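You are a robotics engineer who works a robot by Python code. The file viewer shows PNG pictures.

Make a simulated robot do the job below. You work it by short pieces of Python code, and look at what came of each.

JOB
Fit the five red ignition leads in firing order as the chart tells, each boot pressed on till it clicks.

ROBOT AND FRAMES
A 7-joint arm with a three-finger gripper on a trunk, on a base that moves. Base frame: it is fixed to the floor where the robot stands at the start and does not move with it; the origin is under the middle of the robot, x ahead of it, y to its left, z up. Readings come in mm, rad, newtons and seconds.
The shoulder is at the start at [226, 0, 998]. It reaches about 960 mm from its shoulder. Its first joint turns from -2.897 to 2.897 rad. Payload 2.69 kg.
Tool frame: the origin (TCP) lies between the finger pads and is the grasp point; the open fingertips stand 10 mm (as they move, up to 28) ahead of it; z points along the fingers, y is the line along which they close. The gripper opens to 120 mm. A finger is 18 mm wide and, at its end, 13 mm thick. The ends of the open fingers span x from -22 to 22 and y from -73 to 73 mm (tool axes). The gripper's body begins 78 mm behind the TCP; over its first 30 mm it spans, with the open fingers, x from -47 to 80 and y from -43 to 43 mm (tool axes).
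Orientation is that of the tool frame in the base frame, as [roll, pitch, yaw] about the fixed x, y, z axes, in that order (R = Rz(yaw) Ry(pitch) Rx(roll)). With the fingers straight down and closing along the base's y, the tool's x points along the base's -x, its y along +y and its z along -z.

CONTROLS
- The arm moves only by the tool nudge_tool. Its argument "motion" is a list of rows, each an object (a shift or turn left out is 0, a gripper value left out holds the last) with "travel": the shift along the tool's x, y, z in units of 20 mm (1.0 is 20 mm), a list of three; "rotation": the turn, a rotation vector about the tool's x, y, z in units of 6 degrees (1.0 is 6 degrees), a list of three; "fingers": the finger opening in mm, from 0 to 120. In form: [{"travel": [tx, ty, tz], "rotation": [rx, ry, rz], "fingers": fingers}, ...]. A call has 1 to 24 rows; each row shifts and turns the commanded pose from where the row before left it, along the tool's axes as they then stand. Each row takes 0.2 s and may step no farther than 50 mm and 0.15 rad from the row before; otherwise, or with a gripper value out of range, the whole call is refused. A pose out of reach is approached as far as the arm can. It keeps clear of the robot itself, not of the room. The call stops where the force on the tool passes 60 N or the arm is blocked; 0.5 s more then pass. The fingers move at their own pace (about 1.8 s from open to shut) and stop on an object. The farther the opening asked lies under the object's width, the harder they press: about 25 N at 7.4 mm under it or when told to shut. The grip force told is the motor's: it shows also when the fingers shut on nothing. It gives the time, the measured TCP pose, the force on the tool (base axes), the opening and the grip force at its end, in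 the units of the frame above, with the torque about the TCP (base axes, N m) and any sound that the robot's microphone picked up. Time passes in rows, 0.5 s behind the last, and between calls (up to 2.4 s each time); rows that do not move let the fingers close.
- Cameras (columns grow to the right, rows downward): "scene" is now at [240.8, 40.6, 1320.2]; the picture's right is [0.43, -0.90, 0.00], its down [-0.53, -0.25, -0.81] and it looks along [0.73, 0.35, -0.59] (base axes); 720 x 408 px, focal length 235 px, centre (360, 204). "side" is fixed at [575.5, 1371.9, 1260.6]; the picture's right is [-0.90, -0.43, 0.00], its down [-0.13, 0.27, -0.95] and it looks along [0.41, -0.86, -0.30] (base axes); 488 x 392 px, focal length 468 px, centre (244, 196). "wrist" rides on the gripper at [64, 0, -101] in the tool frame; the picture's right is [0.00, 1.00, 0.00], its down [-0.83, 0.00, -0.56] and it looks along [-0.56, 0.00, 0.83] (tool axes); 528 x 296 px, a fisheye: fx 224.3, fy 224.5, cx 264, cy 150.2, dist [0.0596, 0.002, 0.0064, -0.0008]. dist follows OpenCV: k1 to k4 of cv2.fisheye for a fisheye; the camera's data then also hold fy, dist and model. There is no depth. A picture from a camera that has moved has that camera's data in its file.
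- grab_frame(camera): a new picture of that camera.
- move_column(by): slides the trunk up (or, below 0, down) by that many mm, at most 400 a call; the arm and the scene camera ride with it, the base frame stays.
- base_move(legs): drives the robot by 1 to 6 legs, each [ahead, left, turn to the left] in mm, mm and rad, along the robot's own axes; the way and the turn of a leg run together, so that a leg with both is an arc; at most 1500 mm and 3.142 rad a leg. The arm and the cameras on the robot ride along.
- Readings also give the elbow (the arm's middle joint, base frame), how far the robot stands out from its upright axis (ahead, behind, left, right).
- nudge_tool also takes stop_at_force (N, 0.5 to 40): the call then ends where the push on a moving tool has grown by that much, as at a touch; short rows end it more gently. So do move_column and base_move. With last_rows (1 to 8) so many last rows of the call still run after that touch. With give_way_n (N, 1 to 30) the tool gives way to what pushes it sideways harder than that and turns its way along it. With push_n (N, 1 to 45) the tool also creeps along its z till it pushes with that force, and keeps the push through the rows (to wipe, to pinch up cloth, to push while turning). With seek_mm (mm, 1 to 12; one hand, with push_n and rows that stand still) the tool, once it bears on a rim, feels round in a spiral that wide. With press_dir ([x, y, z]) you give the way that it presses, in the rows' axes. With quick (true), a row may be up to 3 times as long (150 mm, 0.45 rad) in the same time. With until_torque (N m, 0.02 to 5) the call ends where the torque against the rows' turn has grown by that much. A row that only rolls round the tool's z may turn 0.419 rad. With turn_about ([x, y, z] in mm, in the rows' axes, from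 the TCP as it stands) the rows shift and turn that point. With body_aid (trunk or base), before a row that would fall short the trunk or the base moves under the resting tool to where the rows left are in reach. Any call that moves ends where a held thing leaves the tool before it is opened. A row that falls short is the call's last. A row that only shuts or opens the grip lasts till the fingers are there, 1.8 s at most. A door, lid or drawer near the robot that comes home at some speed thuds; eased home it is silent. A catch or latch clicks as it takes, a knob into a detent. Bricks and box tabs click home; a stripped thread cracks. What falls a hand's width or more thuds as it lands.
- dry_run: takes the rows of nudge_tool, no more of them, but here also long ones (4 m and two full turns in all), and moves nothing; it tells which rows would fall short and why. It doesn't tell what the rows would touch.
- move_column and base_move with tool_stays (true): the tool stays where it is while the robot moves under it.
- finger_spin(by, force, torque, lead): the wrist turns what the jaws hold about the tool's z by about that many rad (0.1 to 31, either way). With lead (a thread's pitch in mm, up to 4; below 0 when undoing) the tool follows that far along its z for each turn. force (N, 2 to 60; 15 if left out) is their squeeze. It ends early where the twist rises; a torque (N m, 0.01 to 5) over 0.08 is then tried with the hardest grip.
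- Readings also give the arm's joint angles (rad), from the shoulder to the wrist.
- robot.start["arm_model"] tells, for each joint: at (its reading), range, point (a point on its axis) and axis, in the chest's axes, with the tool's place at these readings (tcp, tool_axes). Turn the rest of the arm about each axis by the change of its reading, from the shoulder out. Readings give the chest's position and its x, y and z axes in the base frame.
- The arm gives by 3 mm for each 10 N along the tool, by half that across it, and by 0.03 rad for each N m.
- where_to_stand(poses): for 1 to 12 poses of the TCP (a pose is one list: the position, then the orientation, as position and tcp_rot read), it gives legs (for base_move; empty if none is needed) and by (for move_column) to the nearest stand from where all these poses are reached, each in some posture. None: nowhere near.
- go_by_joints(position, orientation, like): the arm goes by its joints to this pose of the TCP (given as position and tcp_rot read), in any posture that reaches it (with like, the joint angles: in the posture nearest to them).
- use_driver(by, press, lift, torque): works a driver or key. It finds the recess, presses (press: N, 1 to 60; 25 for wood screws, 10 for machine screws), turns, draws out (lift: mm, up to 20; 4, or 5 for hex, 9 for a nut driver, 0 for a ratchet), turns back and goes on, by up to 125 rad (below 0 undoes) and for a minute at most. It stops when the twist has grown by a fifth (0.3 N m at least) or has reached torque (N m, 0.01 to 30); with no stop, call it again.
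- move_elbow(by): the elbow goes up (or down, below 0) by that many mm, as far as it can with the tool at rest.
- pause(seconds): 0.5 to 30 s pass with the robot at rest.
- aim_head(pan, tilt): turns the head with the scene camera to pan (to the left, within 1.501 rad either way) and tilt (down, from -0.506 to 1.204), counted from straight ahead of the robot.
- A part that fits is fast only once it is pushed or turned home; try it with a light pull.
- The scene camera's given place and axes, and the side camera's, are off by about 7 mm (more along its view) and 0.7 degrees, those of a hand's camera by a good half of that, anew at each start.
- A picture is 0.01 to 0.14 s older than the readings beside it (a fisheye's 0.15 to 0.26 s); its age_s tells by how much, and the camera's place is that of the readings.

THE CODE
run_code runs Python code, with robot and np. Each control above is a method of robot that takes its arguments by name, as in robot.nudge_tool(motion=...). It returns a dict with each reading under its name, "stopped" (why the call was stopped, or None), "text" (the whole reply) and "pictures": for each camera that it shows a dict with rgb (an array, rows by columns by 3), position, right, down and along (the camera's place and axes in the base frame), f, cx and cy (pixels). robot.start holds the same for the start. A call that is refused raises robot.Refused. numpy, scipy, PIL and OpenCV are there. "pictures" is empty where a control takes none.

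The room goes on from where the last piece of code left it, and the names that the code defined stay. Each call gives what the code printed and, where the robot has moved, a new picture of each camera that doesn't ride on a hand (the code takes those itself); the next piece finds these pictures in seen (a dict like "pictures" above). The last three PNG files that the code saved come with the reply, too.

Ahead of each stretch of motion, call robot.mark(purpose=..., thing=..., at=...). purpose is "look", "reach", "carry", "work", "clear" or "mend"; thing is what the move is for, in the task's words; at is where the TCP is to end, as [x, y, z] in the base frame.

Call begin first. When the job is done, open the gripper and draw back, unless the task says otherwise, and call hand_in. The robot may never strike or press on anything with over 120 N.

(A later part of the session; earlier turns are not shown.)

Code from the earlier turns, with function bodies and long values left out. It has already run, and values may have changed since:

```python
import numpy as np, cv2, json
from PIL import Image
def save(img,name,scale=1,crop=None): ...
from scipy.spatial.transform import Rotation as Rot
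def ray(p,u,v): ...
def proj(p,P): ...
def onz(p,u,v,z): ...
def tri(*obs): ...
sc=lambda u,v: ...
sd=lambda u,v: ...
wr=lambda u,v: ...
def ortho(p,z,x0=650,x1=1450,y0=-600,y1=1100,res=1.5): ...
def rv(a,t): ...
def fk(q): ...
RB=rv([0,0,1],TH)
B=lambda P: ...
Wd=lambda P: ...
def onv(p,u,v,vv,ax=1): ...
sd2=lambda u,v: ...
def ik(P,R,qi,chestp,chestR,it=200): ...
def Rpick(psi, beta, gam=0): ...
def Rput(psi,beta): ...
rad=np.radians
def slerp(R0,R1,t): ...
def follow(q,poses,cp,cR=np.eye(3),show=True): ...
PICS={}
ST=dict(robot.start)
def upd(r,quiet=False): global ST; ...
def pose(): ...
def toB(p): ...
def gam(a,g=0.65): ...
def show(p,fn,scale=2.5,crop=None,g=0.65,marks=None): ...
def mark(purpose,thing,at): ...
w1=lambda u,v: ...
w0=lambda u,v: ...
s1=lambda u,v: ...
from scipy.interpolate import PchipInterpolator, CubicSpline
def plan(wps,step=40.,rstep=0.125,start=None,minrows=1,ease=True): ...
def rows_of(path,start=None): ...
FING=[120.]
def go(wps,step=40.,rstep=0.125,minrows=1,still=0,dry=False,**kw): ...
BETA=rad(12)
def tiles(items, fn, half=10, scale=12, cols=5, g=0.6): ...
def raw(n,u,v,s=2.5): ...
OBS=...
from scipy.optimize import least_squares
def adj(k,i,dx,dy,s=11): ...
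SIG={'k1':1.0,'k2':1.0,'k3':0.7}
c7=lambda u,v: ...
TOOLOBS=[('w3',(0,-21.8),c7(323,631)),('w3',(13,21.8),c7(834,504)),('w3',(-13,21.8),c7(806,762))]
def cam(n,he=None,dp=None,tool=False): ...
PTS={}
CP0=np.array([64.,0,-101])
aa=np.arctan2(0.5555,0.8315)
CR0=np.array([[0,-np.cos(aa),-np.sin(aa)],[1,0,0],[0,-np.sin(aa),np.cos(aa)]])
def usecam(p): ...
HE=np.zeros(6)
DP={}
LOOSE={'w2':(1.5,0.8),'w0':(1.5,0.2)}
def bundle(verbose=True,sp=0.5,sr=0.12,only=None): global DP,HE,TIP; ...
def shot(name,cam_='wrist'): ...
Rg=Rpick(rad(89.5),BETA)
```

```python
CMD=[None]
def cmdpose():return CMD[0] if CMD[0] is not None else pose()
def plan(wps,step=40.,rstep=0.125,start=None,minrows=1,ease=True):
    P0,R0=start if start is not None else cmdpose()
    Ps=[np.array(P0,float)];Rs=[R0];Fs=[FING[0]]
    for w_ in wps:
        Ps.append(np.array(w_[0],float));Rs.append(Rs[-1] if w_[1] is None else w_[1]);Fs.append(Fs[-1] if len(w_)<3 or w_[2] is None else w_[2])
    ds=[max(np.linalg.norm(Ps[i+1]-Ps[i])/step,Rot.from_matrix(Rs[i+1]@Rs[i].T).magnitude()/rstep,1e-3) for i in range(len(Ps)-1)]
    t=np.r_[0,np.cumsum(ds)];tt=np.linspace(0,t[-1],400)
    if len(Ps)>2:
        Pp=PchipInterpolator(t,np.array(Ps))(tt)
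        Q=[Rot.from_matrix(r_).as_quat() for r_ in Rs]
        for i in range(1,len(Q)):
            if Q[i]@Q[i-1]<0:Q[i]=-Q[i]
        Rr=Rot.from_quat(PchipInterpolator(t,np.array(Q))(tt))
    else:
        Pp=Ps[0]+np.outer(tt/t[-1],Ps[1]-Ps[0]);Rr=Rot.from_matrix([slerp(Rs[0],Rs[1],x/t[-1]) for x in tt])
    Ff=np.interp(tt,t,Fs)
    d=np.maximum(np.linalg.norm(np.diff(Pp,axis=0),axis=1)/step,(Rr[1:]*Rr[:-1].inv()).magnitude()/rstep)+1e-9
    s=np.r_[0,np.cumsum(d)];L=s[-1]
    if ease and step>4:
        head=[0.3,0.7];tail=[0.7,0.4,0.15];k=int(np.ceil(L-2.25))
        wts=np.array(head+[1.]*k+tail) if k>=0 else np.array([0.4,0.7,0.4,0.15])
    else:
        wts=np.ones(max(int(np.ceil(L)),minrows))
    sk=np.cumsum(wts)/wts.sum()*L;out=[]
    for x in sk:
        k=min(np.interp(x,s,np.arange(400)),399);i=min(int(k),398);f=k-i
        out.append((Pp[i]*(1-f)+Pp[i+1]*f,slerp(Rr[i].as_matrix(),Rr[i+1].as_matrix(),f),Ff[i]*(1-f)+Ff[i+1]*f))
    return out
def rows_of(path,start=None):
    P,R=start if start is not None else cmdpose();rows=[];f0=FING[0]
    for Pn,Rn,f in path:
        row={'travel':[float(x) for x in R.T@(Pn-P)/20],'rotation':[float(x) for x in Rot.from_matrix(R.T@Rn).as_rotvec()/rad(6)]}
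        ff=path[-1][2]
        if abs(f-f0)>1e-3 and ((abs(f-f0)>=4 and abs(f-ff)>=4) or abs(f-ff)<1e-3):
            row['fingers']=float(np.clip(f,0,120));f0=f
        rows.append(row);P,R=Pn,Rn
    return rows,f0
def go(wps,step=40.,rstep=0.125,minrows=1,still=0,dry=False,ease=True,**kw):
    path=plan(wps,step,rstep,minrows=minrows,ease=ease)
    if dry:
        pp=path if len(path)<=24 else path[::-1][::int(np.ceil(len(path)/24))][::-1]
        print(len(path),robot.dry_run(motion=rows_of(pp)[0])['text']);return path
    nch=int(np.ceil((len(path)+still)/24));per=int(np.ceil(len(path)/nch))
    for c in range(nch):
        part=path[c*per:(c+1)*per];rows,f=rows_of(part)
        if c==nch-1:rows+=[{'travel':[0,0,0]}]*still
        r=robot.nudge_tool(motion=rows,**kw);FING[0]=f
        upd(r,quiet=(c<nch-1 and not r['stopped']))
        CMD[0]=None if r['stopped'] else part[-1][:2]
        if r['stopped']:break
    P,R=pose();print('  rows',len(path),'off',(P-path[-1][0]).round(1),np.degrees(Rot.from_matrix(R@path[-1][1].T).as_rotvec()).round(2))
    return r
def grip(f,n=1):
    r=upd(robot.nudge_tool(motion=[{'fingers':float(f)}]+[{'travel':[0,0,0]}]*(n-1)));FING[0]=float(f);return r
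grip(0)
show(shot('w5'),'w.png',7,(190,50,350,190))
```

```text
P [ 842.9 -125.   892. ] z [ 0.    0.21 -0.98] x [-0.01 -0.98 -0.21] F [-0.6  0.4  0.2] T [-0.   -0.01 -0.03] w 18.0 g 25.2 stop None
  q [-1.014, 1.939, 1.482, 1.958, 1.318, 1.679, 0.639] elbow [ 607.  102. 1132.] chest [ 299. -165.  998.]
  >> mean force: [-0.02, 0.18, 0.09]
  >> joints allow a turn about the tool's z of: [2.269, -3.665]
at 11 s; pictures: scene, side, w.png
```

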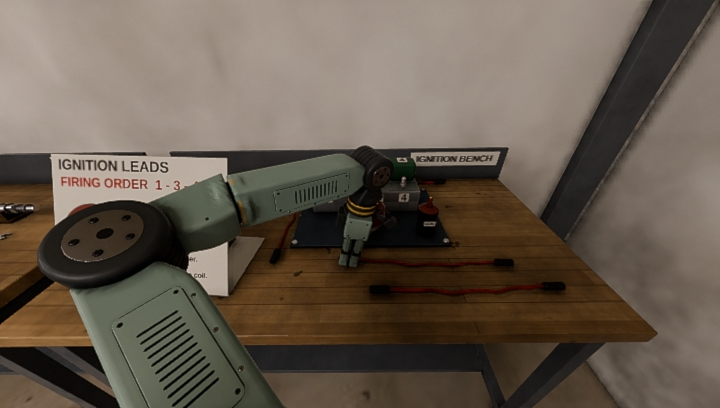

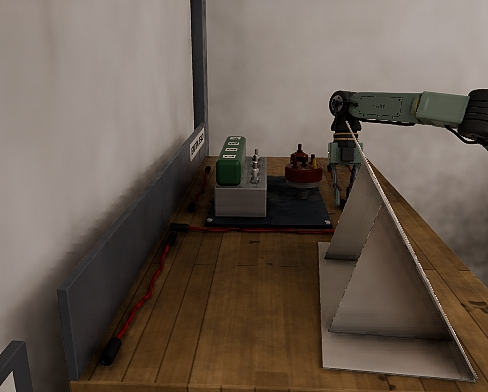

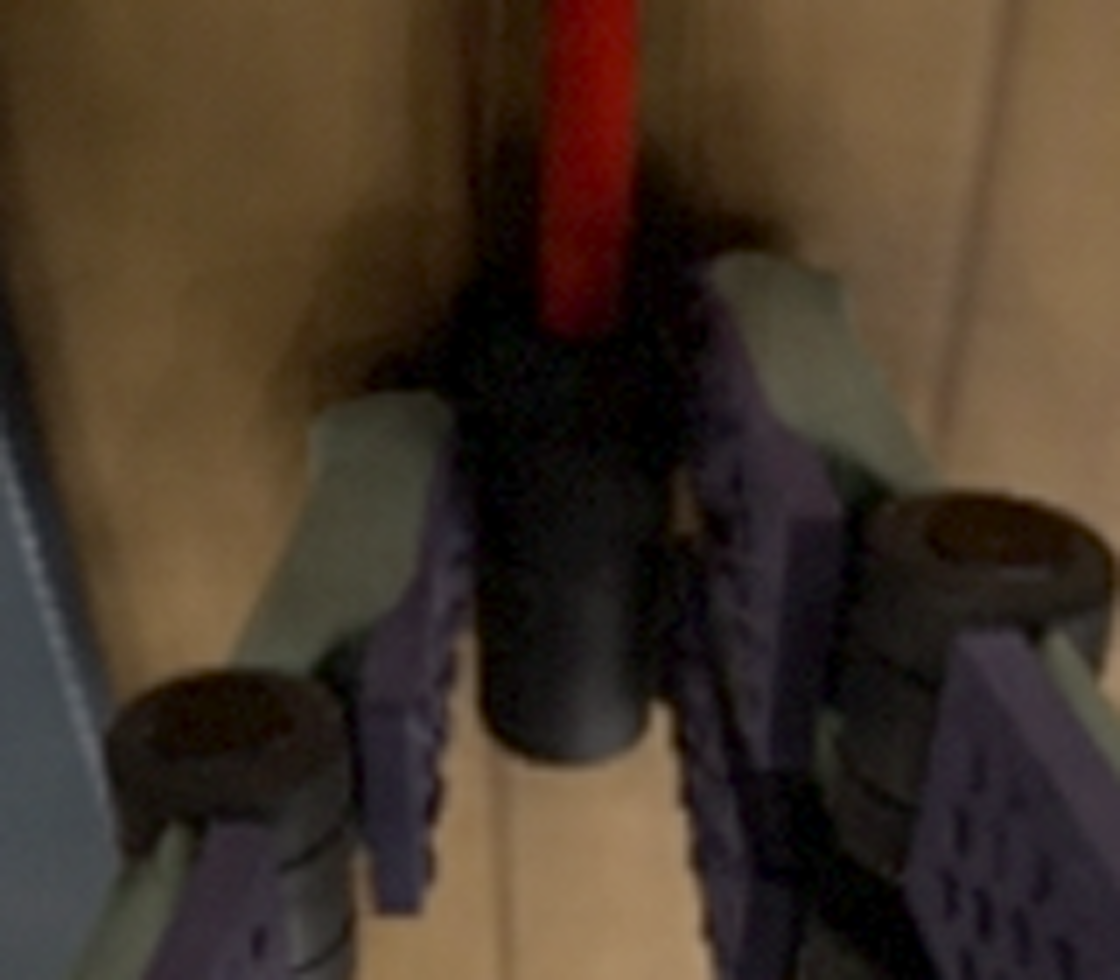

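```python
def chest():return B(ST['chest position']),RB.T@np.array(ST['chest axes']).T
def preview(path,every=2,G=np.array([0,0,23.5])):
    cp,cR=chest();q=np.array(ST['joint angles'])
    for i,(P,R,f) in enumerate(path):
        q,e=ik(P,R,q,cp,cR);pts=fk(q)[2]@cR.T+cp
        if i%every==0 or i==len(path)-1:
            print(i,'boot',(P+R@G).round(),'a',(R@AH).round(2),'z',R[:,2].round(2),'wrist',pts[5].round(),'elb',pts[3].round(),q,'e%.2f'%e)
AH=np.array([-np.cos(BETA),0,np.sin(BETA)])
GH=np.array([0,0,23.5])+27*AH     # centre of the boot's mouth in the tool frame
R1=Rput(rad(50),BETA)
T4=np.array([976.5,-190.3,985])
def at_mouth(M,R):return np.array(M,float)-R@GH
Rm=slerp(Rg,R1,0.5)
wps=[((843,-135,950),slerp(Rg,R1,0.05)),(at_mouth((870,-190,1020),Rm),Rm),(at_mouth((935,-235,1030),R1),R1)]
path=go(wps,dry=True);preview(path)
```

```text
25 would fall short: row 11, 12, 13 (row 11: joint 2, 6 at its end (1 is at the shoulder); short by 5.0 mm and 0.122 rad; another posture of the arm reaches the last pose; with body_aid the robot looks for a place from which the rows are in reach)
0 boot [ 843. -122.  881.] a [-0.    1.   -0.01] z [ 0.01  0.2  -0.98] wrist [ 840. -174. 1134.] elb [ 603.  100. 1136.] [-1.02  1.95  1.46  1.96  1.3   1.68  0.62] e0.00
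2 boot [ 846. -135.  938.] a [-0.12  0.99 -0.05] z [ 0.11  0.17 -0.98] wrist [ 818. -179. 1191.] elb [ 586.   97. 1163.] [-1.06  2.02  1.34  1.95  1.25  1.68  0.49] e0.00
4 boot [ 852. -153.  973.] a [-0.26  0.95 -0.15] z [ 0.24  0.14 -0.96] wrist [ 789. -189. 1221.] elb [ 570.   96. 1182.] [-1.1   2.07  1.25  2.    1.27  1.61  0.27] e0.00
6 boot [ 860. -170.  998.] a [-0.38  0.89 -0.26] z [ 0.38  0.13 -0.92] wrist [ 761. -205. 1235.] elb [ 557.   91. 1199.] [-1.13  2.12  1.19  2.05  1.32  1.53  0.02] e0.00
8 boot [ 869. -185. 1017.] a [-0.47  0.8  -0.38] z [ 0.5   0.15 -0.85] wrist [ 738. -225. 1237.] elb [ 552.   84. 1211.] [-1.13  2.16  1.15  2.1   1.41  1.49 -0.25] e0.00
10 boot [ 878. -199. 1031.] a [-0.52  0.69 -0.51] z [ 0.61  0.2  -0.77] wrist [ 720. -249. 1229.] elb [ 563.   76. 1212.] [-1.08  2.16  1.14  2.15  1.55  1.52 -0.55] e0.00
12 boot [ 887. -209. 1038.] a [-0.53  0.56 -0.64] z [ 0.69  0.26 -0.68] wrist [ 709. -275. 1213.] elb [ 582.   63. 1211.] [-1.01  2.16  1.16  2.19  1.69  1.58 -0.85] e0.00
14 boot [ 897. -218. 1043.] a [-0.5   0.43 -0.75] z [ 0.74  0.34 -0.58] wrist [ 704. -305. 1193.] elb [ 606.   43. 1209.] [-0.9   2.16  1.23  2.21  1.83  1.69 -1.14] e0.00
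16 boot [ 907. -225. 1048.] a [-0.43  0.3  -0.85] z [ 0.77  0.43 -0.47] wrist [ 708. -336. 1171.] elb [ 633.   16. 1207.] [-0.77  2.16  1.32  2.19  1.95  1.82 -1.4 ] e0.00
18 boot [ 916. -230. 1052.] a [-0.32  0.18 -0.93] z [ 0.76  0.53 -0.38] wrist [ 720. -368. 1149.] elb [ 657.  -16. 1203.] [-0.64  2.16  1.43  2.14  2.04  1.96 -1.64] e0.00
20 boot [ 925. -233. 1055.] a [-0.18  0.08 -0.98] z [ 0.71  0.64 -0.29] wrist [ 744. -397. 1123.] elb [ 677.  -50. 1199.] [-0.51  2.16  1.57  2.05  2.07  2.01 -1.88] e0.08
22 boot [ 933. -235. 1057.] a [-0.05  0.02 -1.  ] z [ 0.65  0.72 -0.22] wrist [ 769. -420. 1097.] elb [ 691.  -81. 1195.] [-0.39  2.16  1.71  1.96  2.04  2.01 -2.09] e0.20
24 boot [ 935. -235. 1057.] a [-0. -0. -1.] z [ 0.63  0.75 -0.21] wrist [ 777. -428. 1088.] elb [ 694.  -92. 1194.] [-0.36  2.16  1.76  1.93  2.02  2.01 -2.15] e0.24
at 11 s; pictures: scene, side
```

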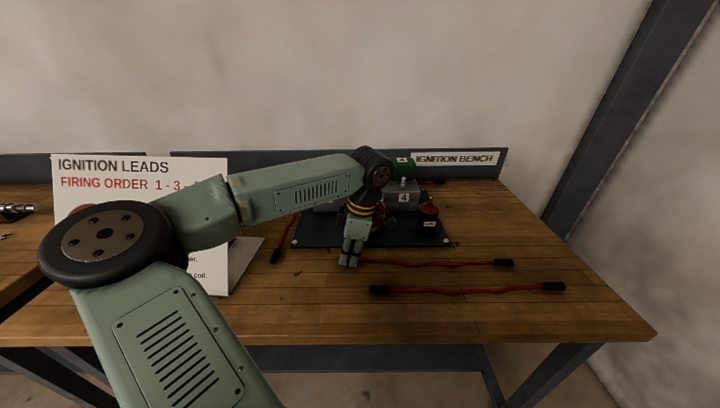

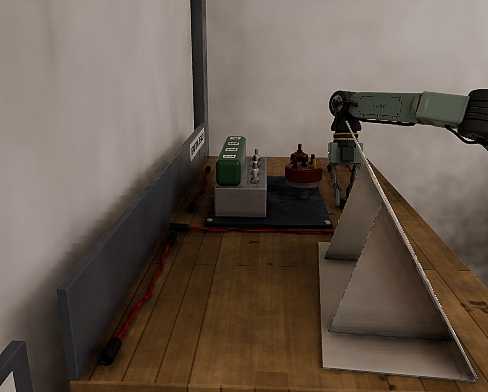

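```python
R1=Rput(rad(-45),BETA);Rm=slerp(Rg,R1,0.5)
wps=[((843,-135,950),slerp(Rg,R1,0.07)),(at_mouth((868,-160,1015),Rm),Rm),(at_mouth((935,-165,1045),R1),R1)]
path=go(wps,dry=True);preview(path,3)
mark('carry','lead boot to the far right tower',at_mouth((976.5,-190.3,995),R1))
go(wps)
show(shot('w6'),'w.png');show(shot('s6','scene'),'s.png',4,(240,110,560,300));show(shot('d6','side'),'d.png',5,(190,80,400,250))
```

```text
18 every row is in reach
0 boot [ 843. -122.  880.] a [ 0.01  1.   -0.02] z [ 0.01  0.19 -0.98] wrist [ 841. -172. 1134.] elb [ 603.  101. 1134.] [-1.02  1.95  1.46  1.95  1.3   1.68  0.64] e0.00
3 boot [ 847. -147.  964.] a [-0.08  0.97 -0.25] z [ 0.09 -0.03 -1.  ] wrist [ 823. -138. 1222.] elb [ 576.  115. 1144.] [-1.11  1.96  1.24  1.89  1.15  1.66  0.59] e0.00
6 boot [ 861. -171. 1015.] a [-0.15  0.83 -0.54] z [ 0.24 -0.3  -0.92] wrist [ 800.  -92. 1253.] elb [ 554.  138. 1122.] [-1.19  1.88  1.09  1.88  1.08  1.51  0.48] e0.00
9 boot [ 880. -180. 1042.] a [-0.15  0.61 -0.78] z [ 0.39 -0.52 -0.76] wrist [ 778.  -45. 1237.] elb [ 531.  163. 1074.] [-1.27  1.73  1.02  1.95  1.1   1.29  0.37] e0.00
12 boot [ 904. -179. 1060.] a [-0.11  0.33 -0.94] z [ 0.55 -0.66 -0.52] wrist [ 762.   -9. 1193.] elb [ 510.  179. 1014.] [-1.34  1.56  1.02  2.03  1.18  1.04  0.26] e0.00
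15 boot [ 930. -168. 1071.] a [-0.02  0.06 -1.  ] z [ 0.67 -0.69 -0.26] wrist [ 756.   11. 1138.] elb [495. 181. 955.] [-1.39  1.4   1.06  2.09  1.31  0.8   0.16] e0.00
17 boot [ 935. -165. 1072.] a [-0. -0. -1.] z [ 0.69 -0.69 -0.21] wrist [ 756.   14. 1126.] elb [492. 180. 942.] [-1.39  1.37  1.07  2.1   1.34  0.74  0.14] e0.00
P [ 919.1 -149.2 1076.4] z [ 0.69 -0.69 -0.21] x [ 0.14 -0.15  0.98] F [ 0.2  0.  -1.1] T [ 0.06 -0.02  0.05] w 18.0 g 25.2 stop None
  q [-1.393, 1.361, 1.068, 2.105, 1.344, 0.756, 0.141] elbow [495. 179. 940.] chest [ 299. -165.  998.]
  >> joints allow a turn about the tool's z of: [2.793, -4.014]
  rows 18 off [ 0.4 -0.5 -0.5] [ 0.24 -0.14  0.03]
at 15 s; pictures: scene, side, w.png, s.png, d.png
```

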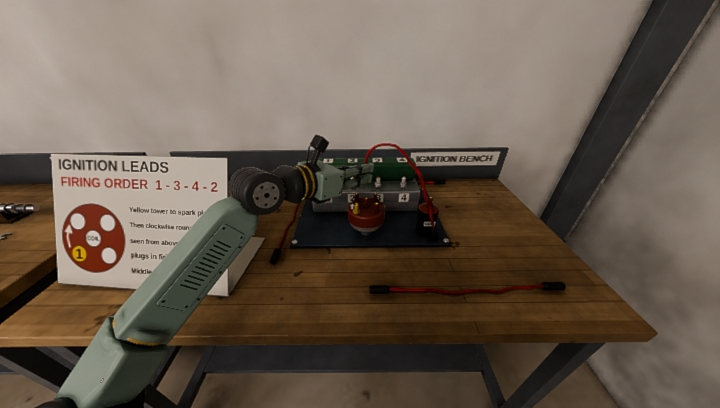

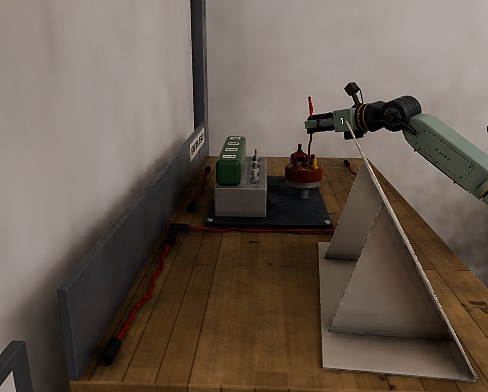

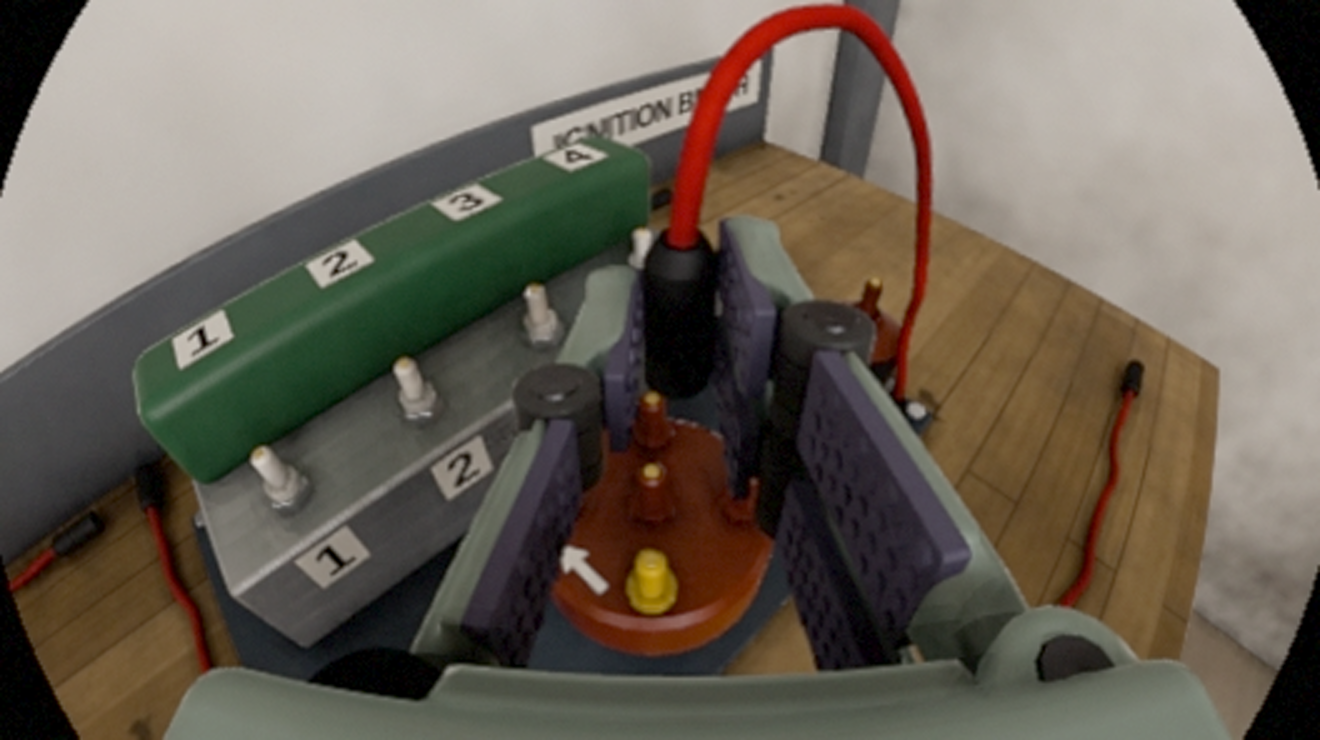

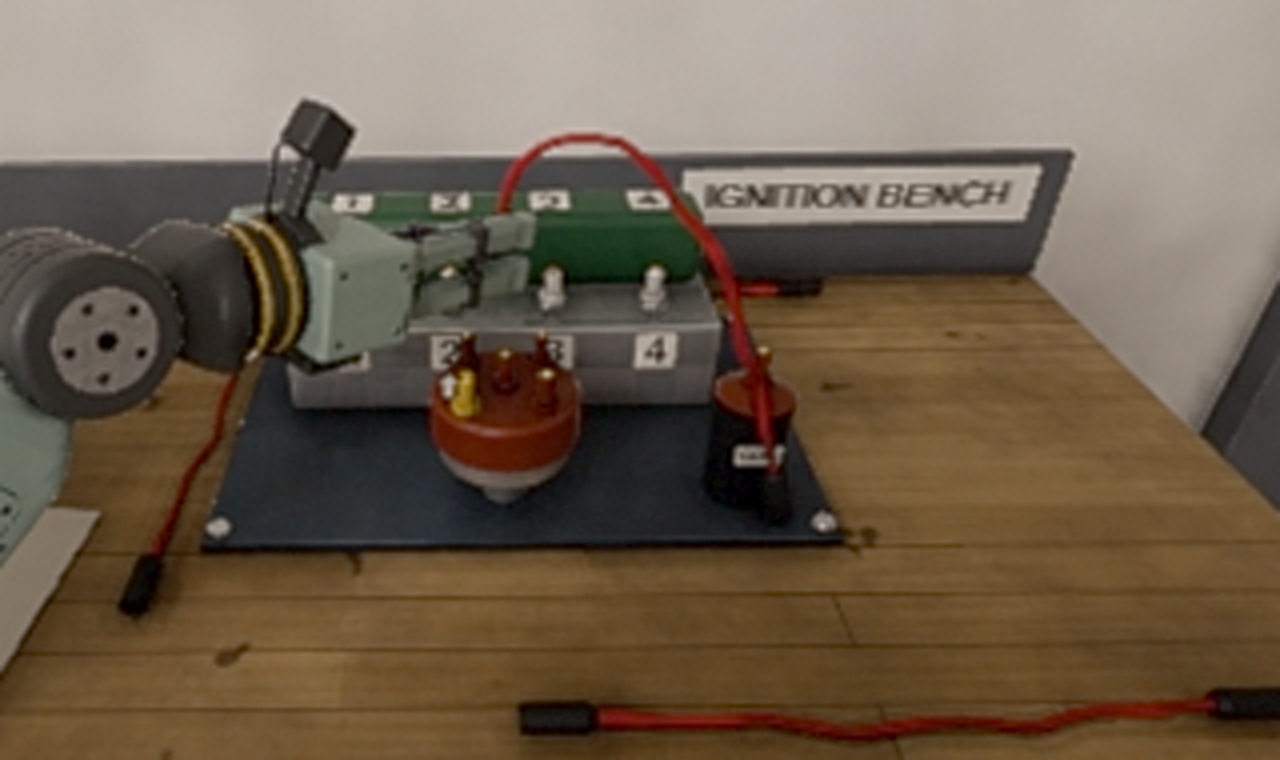

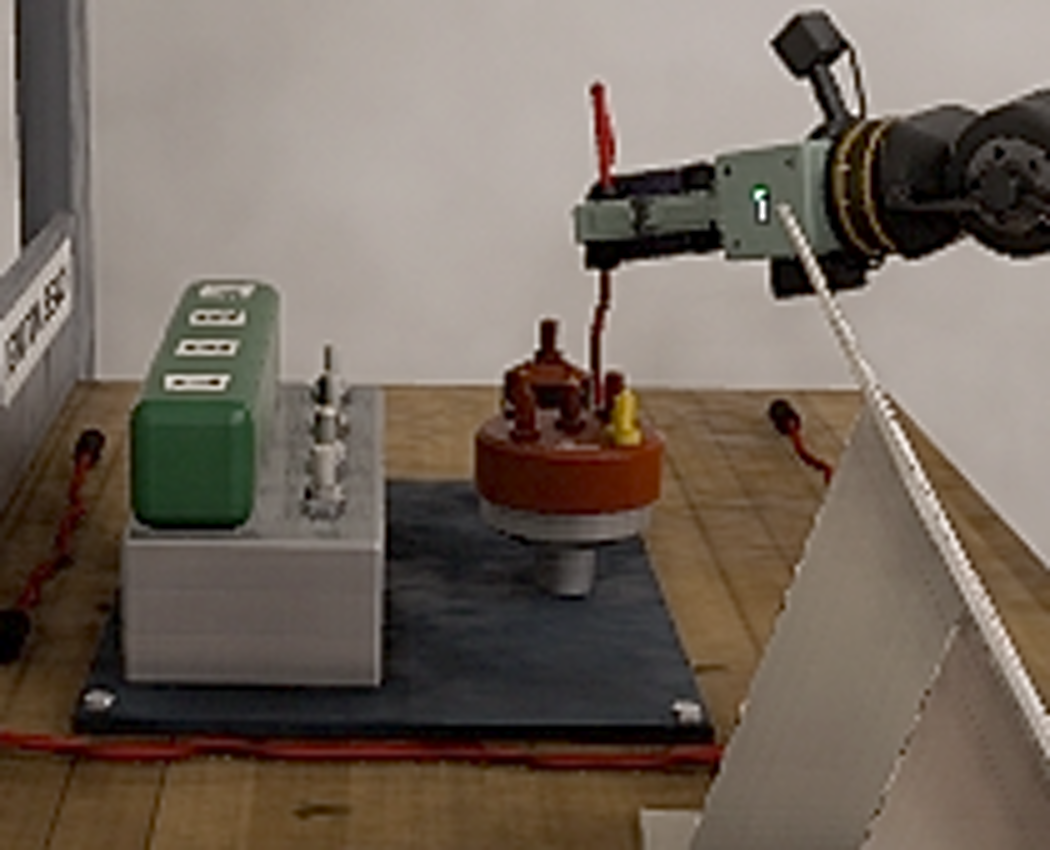

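```python
new=dict(T4=(652,398),TC=(652,471),T1=(650,561),CO=(874,284),P1=(259,454),P2=(404,362),P3=(535,288),P4=(644,233),sFR=(917,410),bc=(238,597))
it=[raw('w6',*uv)+[k] for k,uv in new.items()]
it+=[raw('w2',623,595)+['T4'],raw('w2',711,584)+['TC'],raw('w2',688,534)+['T2'],raw('w2',516,655)+['P3'],raw('w3',70,548)+['P1'],raw('w1',985,608)+['T?'],raw('w6',738,492)+['T2'],raw('w6',146,466)+['x']]
tiles(it,'t.png',half=9,scale=11,cols=6)
IT=it
show(PICS['w6'],'w.png',8,(220,80,320,210),g=0.5)
```

```text
at 15 s; pictures: t.png, w.png
```

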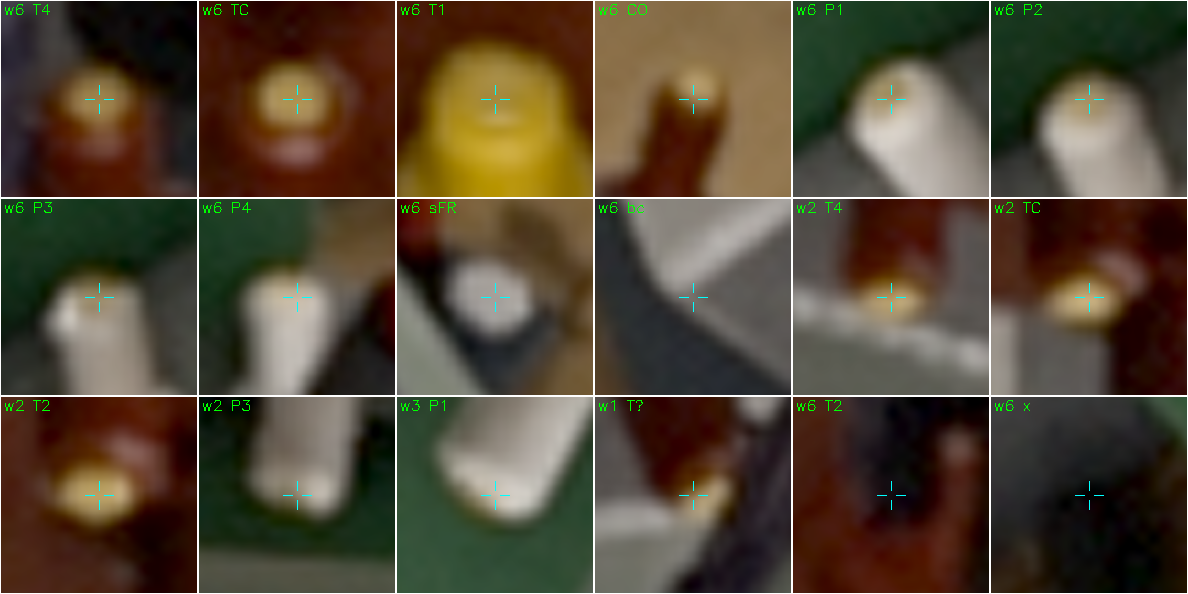

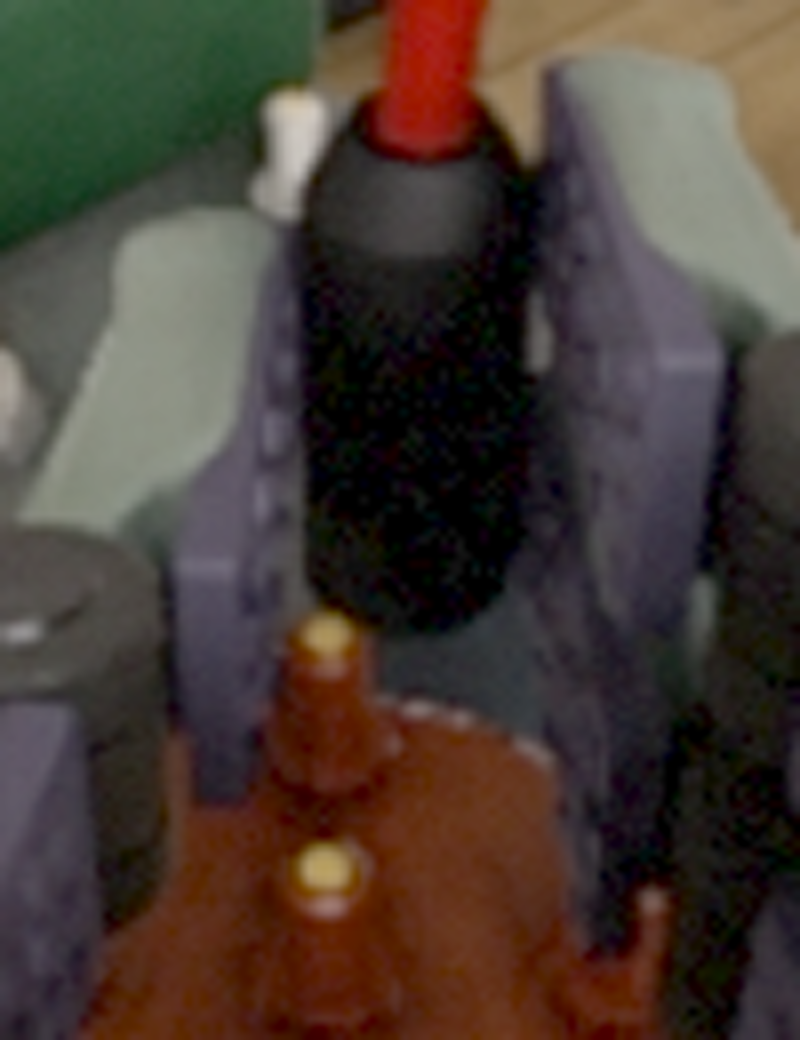

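```python
def addobs(IT,cs,cols,S=198,scale=11):
    for i,c in enumerate(cs):
        if c is None:continue
        n,u,v,k=IT[i];k=c[2] if len(c)>2 else k
        OBS.setdefault(k,[]).append([n,u+(c[0]-(S/2+S*(i%cols)))/scale,v+(c[1]-(S/2+S*(i//cols)))/scale])
addobs(IT,[(98,94),(293,95),(496,90),(695,88),(887,96),(1089,95),(97,291),(287,289),(490,297),(670,293),(892,300),(1085,301),(97,495),(293,499),(480,502),(703,500,'T4'),None,None],6)
SIG.update(bc=0.7,l1=0.6,l3=0.6,P3=0.6,P1=0.5)
bundle()
```

```text
HE [-1.04 -4.2   2.25  0.4  -0.46 -0.09] sd [0.5  0.44 0.66 0.12 0.14 0.18] tip 27.3 cost 10.7
sFR [ 908.2 -386.2  874.6] sd [0.9 1.  1.7] res [0.1 0.1 0.  0.1]
sFL [903.3  32.  875.2] sd [1.2 2.5 1.8] res [0.  0.1 0.1]
sBR [1176.6 -382.2  879.9] sd [10.1  2.3  6. ] res [0. 0.]
k1 [805.5   2.4 860.7] sd [1.2 2.9 2.4] res [0.3 0.5 0.3]
k2 [ 910.6 -420.6  859. ] sd [2.2 1.8 3.4] res [0.4 0.  0.2]
k3 [1088.6 -443.7  862.5] sd [11.8  5.5  9.3] res [0. 0.]
CO [ 951.3 -337.8  986.8] sd [0.9 0.8 0.9] res [0. 0. 0.]
T1 [ 923.3 -140.8  987.2] sd [0.8 0.5 0.7] res [0.  0.1 0.1]
T3 [ 976.8 -139.1  986.2] sd [1.9 1.  1. ] res [0. 0.]
l3 [1046.9 -211.2  928.1] sd [7.3 2.8 4.9] res [0.6 0.6]
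l1 [1049.8  -44.   933.6] sd [6.  4.5 3. ] res [0.2 0.1 0.1]
bc [1049.4    4.7  943.7] sd [2.4 1.6 1.6] res [0.5 0.2 0.3 0.7 0.7]
Bl_c [ 842.4 -139.7  871.6] sd [0.9 2.2 4.9] res [0.6 1.3]
T4 [ 975.8 -192.1  986.9] sd [0.9 0.6 0.8] res [0.1 0.3 0.2]
TC [ 949.4 -166.4  987.2] sd [0.8 0.5 0.8] res [0. 0.]
P1 [1079.6  -43.2  979.9] sd [2.4 1.  1.1] res [0. 0.]
P3 [1081.8 -205.9  980.3] sd [2.1 0.9 1.3] res [0.2 0.2]
tool [ 1.56  0.4  -0.29 -0.14 -0.2  -0.21]
{'w0': array([-0.3, -0.3,  0.2, -0.1,  0. ,  0.1]), 'w1': array([-0.1,  0.2, -0.1,  0. , -0. , -0. ]), 'w2': array([ 0.9, -2.1,  0.6, -0.1, -0.2, -0.9]), 'w3': array([-0. , -0.2,  0.1,  0. , -0. , -0. ]), 'w6': array([ 0. ,  0.1, -0.1,  0. , -0. , -0. ])}
at 15 s; pictures: none, as the robot has not moved
```

```python
PTS['T2']=PTS['T1']+PTS['T4']-np.array([975.2,-140.1,987]);PTS['P2']=np.array([1080.5,-124.5,980]);PTS['P4']=np.array([1082,-287,980.])
FIX={'s':np.zeros(6),'d':np.zeros(6)}
def fixcam(p,x):
    Rc=np.stack([p['right'],p['down'],p['along']],1);R2=Rc@Rot.from_rotvec(rad(x[3:])).as_matrix()
    q=dict(p);q.update(position=p['position']+Rc@x[:3],right=R2[:,0],down=R2[:,1],along=R2[:,2]);return q
def C(n):return cam(n) if n[0]=='w' else fixcam(PICS[n],FIX[n[0]])
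def px(u,v,s,x0=0,y0=0):return (x0+(u+.5)/s-.5,y0+(v+.5)/s-.5)
so={k:px(*uv,4,240,110) for k,uv in dict(T1=(465,373),TC=(505,354),T2=(547,375),T3=(467,338),T4=(542,338),CO=(766,352),sFL=(218,525),sFR=(823,521),P3=(553,268),P4=(655,268),k1=(230,655),k2=(868,538)).items()}
do={k:px(*uv,5,190,80) for k,uv in dict(T1=(626,392),T3=(523,391),TC=(571,385),T2=(615,375),CO=(547,322),sFL=(686,708),bc=(384,542),P1=(325,445),P4=(328,347)).items()}
for key,n,ob in(('s','s6',so),('d','d6',do)):
    f=lambda x:np.r_[np.ravel([proj(fixcam(PICS[n],x),PTS[k])[0]-ob[k] for k in ob])/0.5,x[:3]/[7,7,12],x[3:]/0.7]
    s_=least_squares(f,np.zeros(6));FIX[key]=s_.x;print(key,s_.x,(f(s_.x)[:-6]*.5).round(1))
print('free boot top',tri((C('s6'),*px(773,475,4,240,110)),(C('w6'),*px(900,402,2.5))))
print('apex',tri((C('s6'),*px(590,135,4,240,110)),(C('d6'),*px(597,87,5,190,80))))
show(PICS['s6'],'s.png',12,(400,180,470,255),g=0.45);show(PICS['w6'],'w.png',10,(320,100,390,190),g=0.5)
```

```text
s [-7.4  -1.68  0.18  0.17 -0.67  0.11] [ 0.1  0.8  0.  -0.  -0.   0.1 -0.5 -1.1  0.  -1.2 -0.5  0.1 -0.1  0.4
  0.1  0.5  0.2  0.4  0.6  0.3  0.3 -0.  -0.2 -0.3]
d [-10.19   5.77  -9.95   0.21   0.83  -0.23] [-0.3  0.3 -0.   0.6  0.1 -0.6 -0.1 -0.4  0.4  0.   0.4 -0.2 -0.5  0.5
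 -0.5  0.   0.7 -0.2]
free boot top (array([ 913.53, -346.09,  912.2 ]), [0.9, 0.9])
apex (array([ 939.46, -213.04, 1139.46]), [0.1, 0.1])
at 15 s; pictures: s.png, w.png
```

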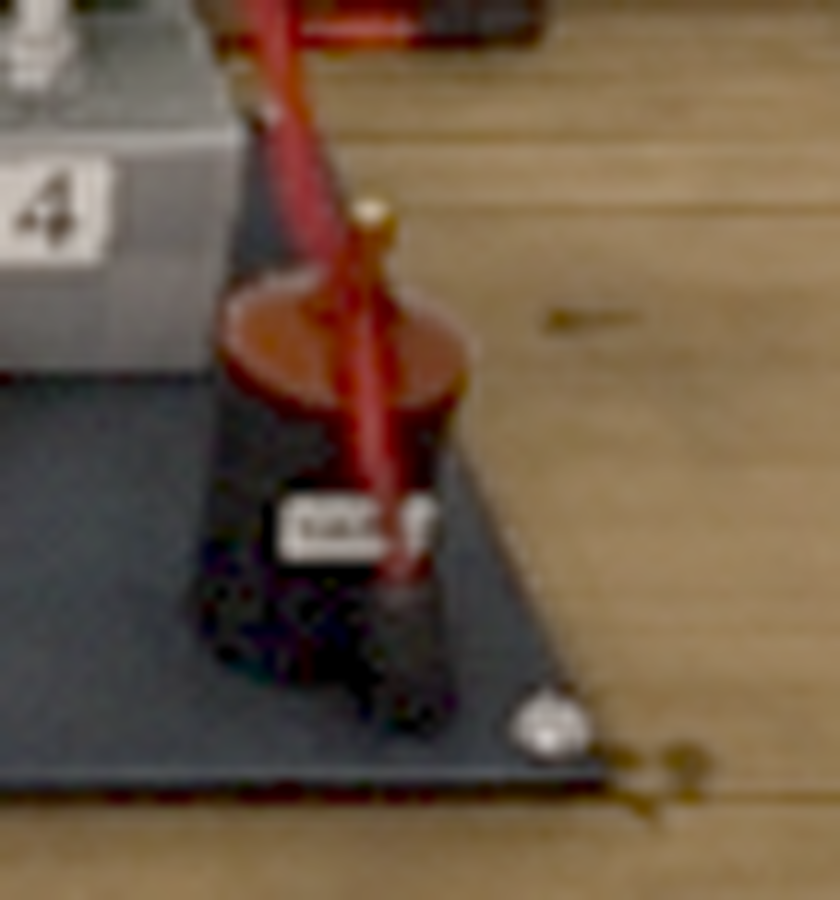

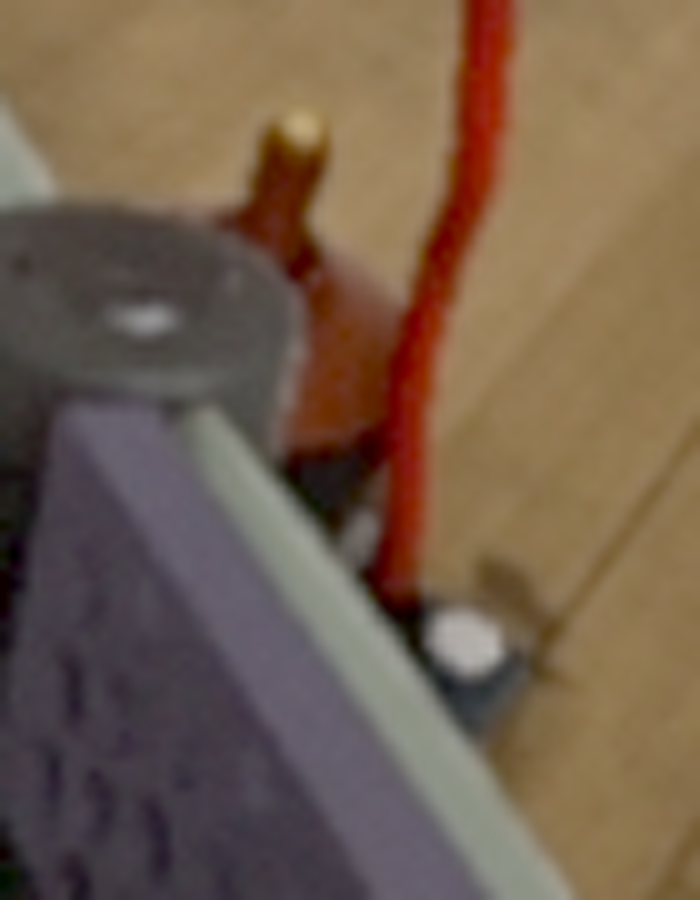

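```python
def circ(c,a,r,n=48):
    a=np.array(a,float)/np.linalg.norm(a);e1=np.cross(a,[0.3,0.9,0.1]);e1/=np.linalg.norm(e1);e2=np.cross(a,e1)
    t=np.linspace(0,2*np.pi,n);return np.array(c)+r*(np.outer(np.cos(t),e1)+np.outer(np.sin(t),e2))
def bootlines(M,a):
    M=np.array(M,float);a=np.array(a,float);return [circ(M,a,9),circ(M-36*a,a,9),circ(M-44*a,a,5.5)]
def towerlines(T,r=5):
    return [circ(T,[0,0,1],2.7),circ(np.array(T)-[0,0,1.5],[0,0,1],r),circ(np.array(T)-[0,0,20],[0,0,1],r)]
def over(n,fn,lines,crop,scale=8,g=0.5,camv=None,ret=False):
    p=C(n) if camv is None else camv
    a=gam(PICS[n]['rgb'],g)[crop[1]:crop[3],crop[0]:crop[2]];a=cv2.resize(a,None,fx=scale,fy=scale,interpolation=cv2.INTER_CUBIC).copy()
    for L in lines:
        uv=(proj(p,L)-crop[:2]+.5)*scale-.5
        for q in uv:
            if np.all(np.abs(q)<1e4):cv2.circle(a,(int(round(q[0])),int(round(q[1]))),1,(0,255,255),-1)
    if ret:return a
    Image.fromarray(a).save(fn)
def tpose(n):
    p=PICS[n];dp=DP.get(n,np.zeros(6));return p['P']+dp[:3],Rot.from_rotvec(rad(dp[3:])).as_matrix()@p['R']
def held(n):
    P,R=tpose(n);return P+R@GH,R@AH
over('w6','w.png',bootlines(*held('w6'))+towerlines(PTS['T4'])+towerlines(PTS['TC']),(220,80,320,210))
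```

```text
at 15 s; pictures: w.png
```

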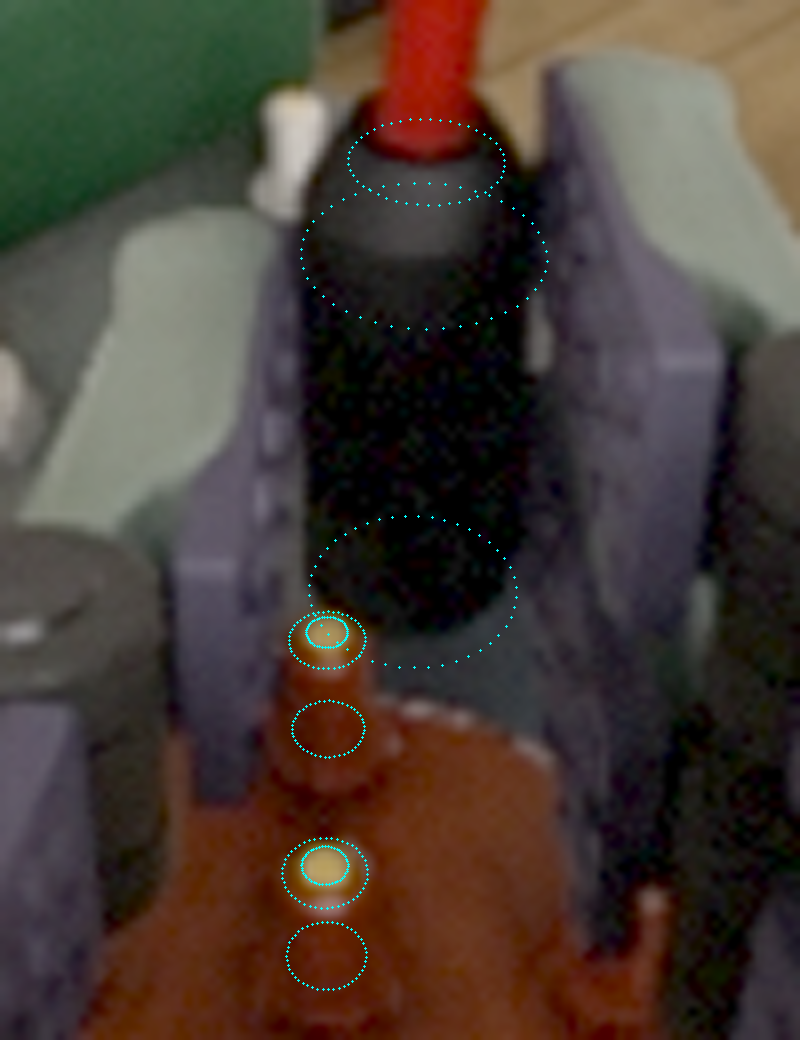

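```python
c7b=lambda u,v:px(u,v,7,190,50)
for n,f_,rim,cab in(('w3',c7,(533,503),(543,128)),('w4',c7b,(583,765),(603,340)),('w5',c7b,(563,765),(580,340))):
    a_=onz(C(n),*f_(*rim),878);b_=onz(C(n),*f_(*cab),872.5);print(n,a_,b_,np.linalg.norm(a_-b_))
P5,R5=tpose('w5');M=onz(C('w5'),*c7b(563,765),878)-[0,0,9];GH=R5.T@(M-P5);print('GH',GH)
GH[1]=0.0;AH=R5.T@np.array([0,1,0.]);AH[1]=0;AH/=np.linalg.norm(AH);print(AH)
def bootlines(M,a):
    M=np.array(M,float);a=np.array(a,float);return [circ(M,a,9),circ(M-38*a,a,9),circ(M-44*a,a,5.5)]
over('w6','w.png',bootlines(*held('w6'))+towerlines(PTS['T4'])+towerlines(PTS['TC']),(220,80,320,210))
```

```text
w3 [843.58 -95.39 878.  ] [ 842.8  -138.53  872.5 ] 43.49587345961323
w4 [842.27 -94.78 878.  ] [ 841.39 -138.57  872.5 ] 44.147963351981815
w5 [844.08 -94.76 878.  ] [ 843.1  -138.54  872.5 ] 44.13760729309925
GH [-23.81  -0.93  30.2 ]
[-0.98  0.    0.21]
at 15 s; pictures: w.png
```

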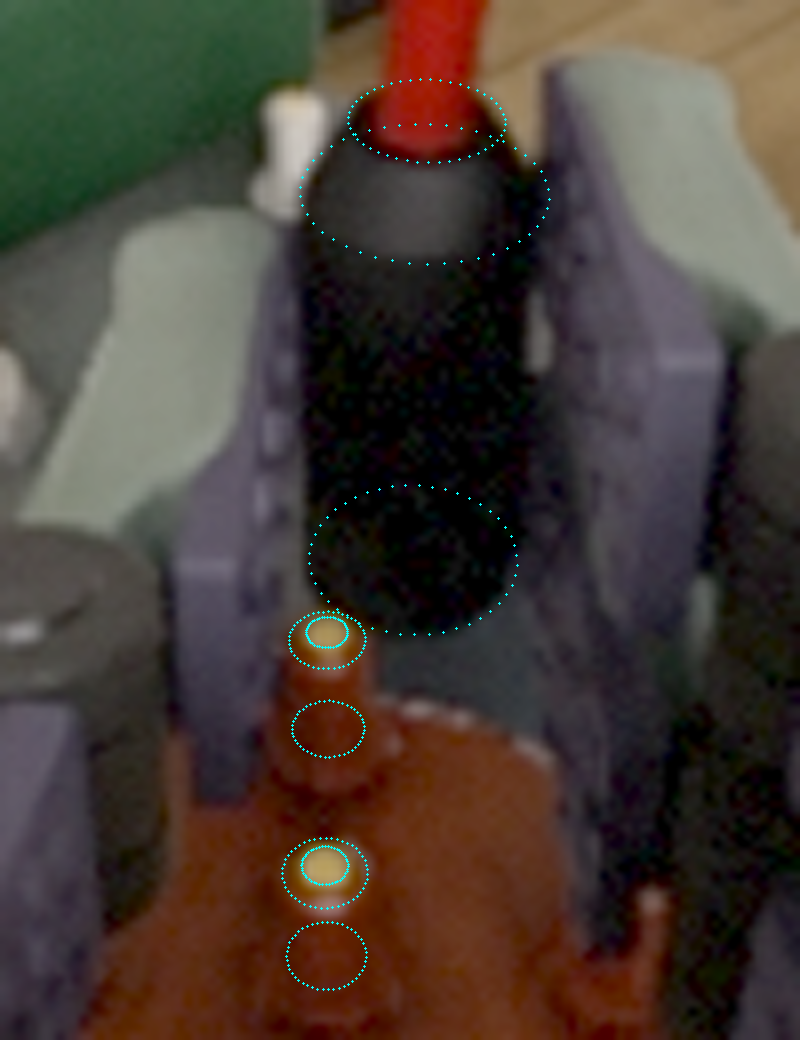

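```python
for n in('w4','w5','w6'):
    p=PICS[n];print(n,p['P']-p['Pr'],np.degrees(Rot.from_matrix(p['R']@p['Rr'].T).as_rotvec()))
GH=np.array([-23.3,-0.4,29.3])
go([(at_mouth(PTS['T4']+[-8,8,32],R1),R1),(at_mouth(PTS['T4']+[0,0,15],R1),R1)],step=25)
shot('w7');print(held('w7'))
over('w7','w.png',bootlines(*held('w7'))+towerlines(PTS['T4'])+towerlines(PTS['TC']),(220,100,320,230))
show(PICS['w7'],'w2.png');show(shot('s7','scene'),'s.png',4,(240,110,560,300))
```

```text
w4 [-0.02  0.68  1.68] [-0.08 -0.08  0.24]
w5 [0.02 0.77 1.68] [-0.08 -0.08  0.24]
w6 [-0.63  1.77  2.82] [-0.55  0.14  0.01]
P [ 958.6 -175.1 1032.3] z [ 0.69 -0.69 -0.2 ] x [ 0.14 -0.14  0.98] F [ 0.1 -0.1  0.5] T [ 0.06 -0.02  0.  ] w 18.0 g 25.0 stop None
  q [-1.304, 1.326, 1.182, 2.053, 1.464, 0.668, 0.141] elbow [525. 165. 922.] chest [ 299. -165.  998.]
  >> joints allow a turn about the tool's z of: [2.793, -4.538]
  rows 6 off [-0.   0.5  1.5] [-0.12 -0.09 -0.01]
(array([ 976.62, -191.33, 1004.  ]), array([-0., -0., -1.]))
at 17 s; pictures: scene, side, w.png, w2.png, s.png
```

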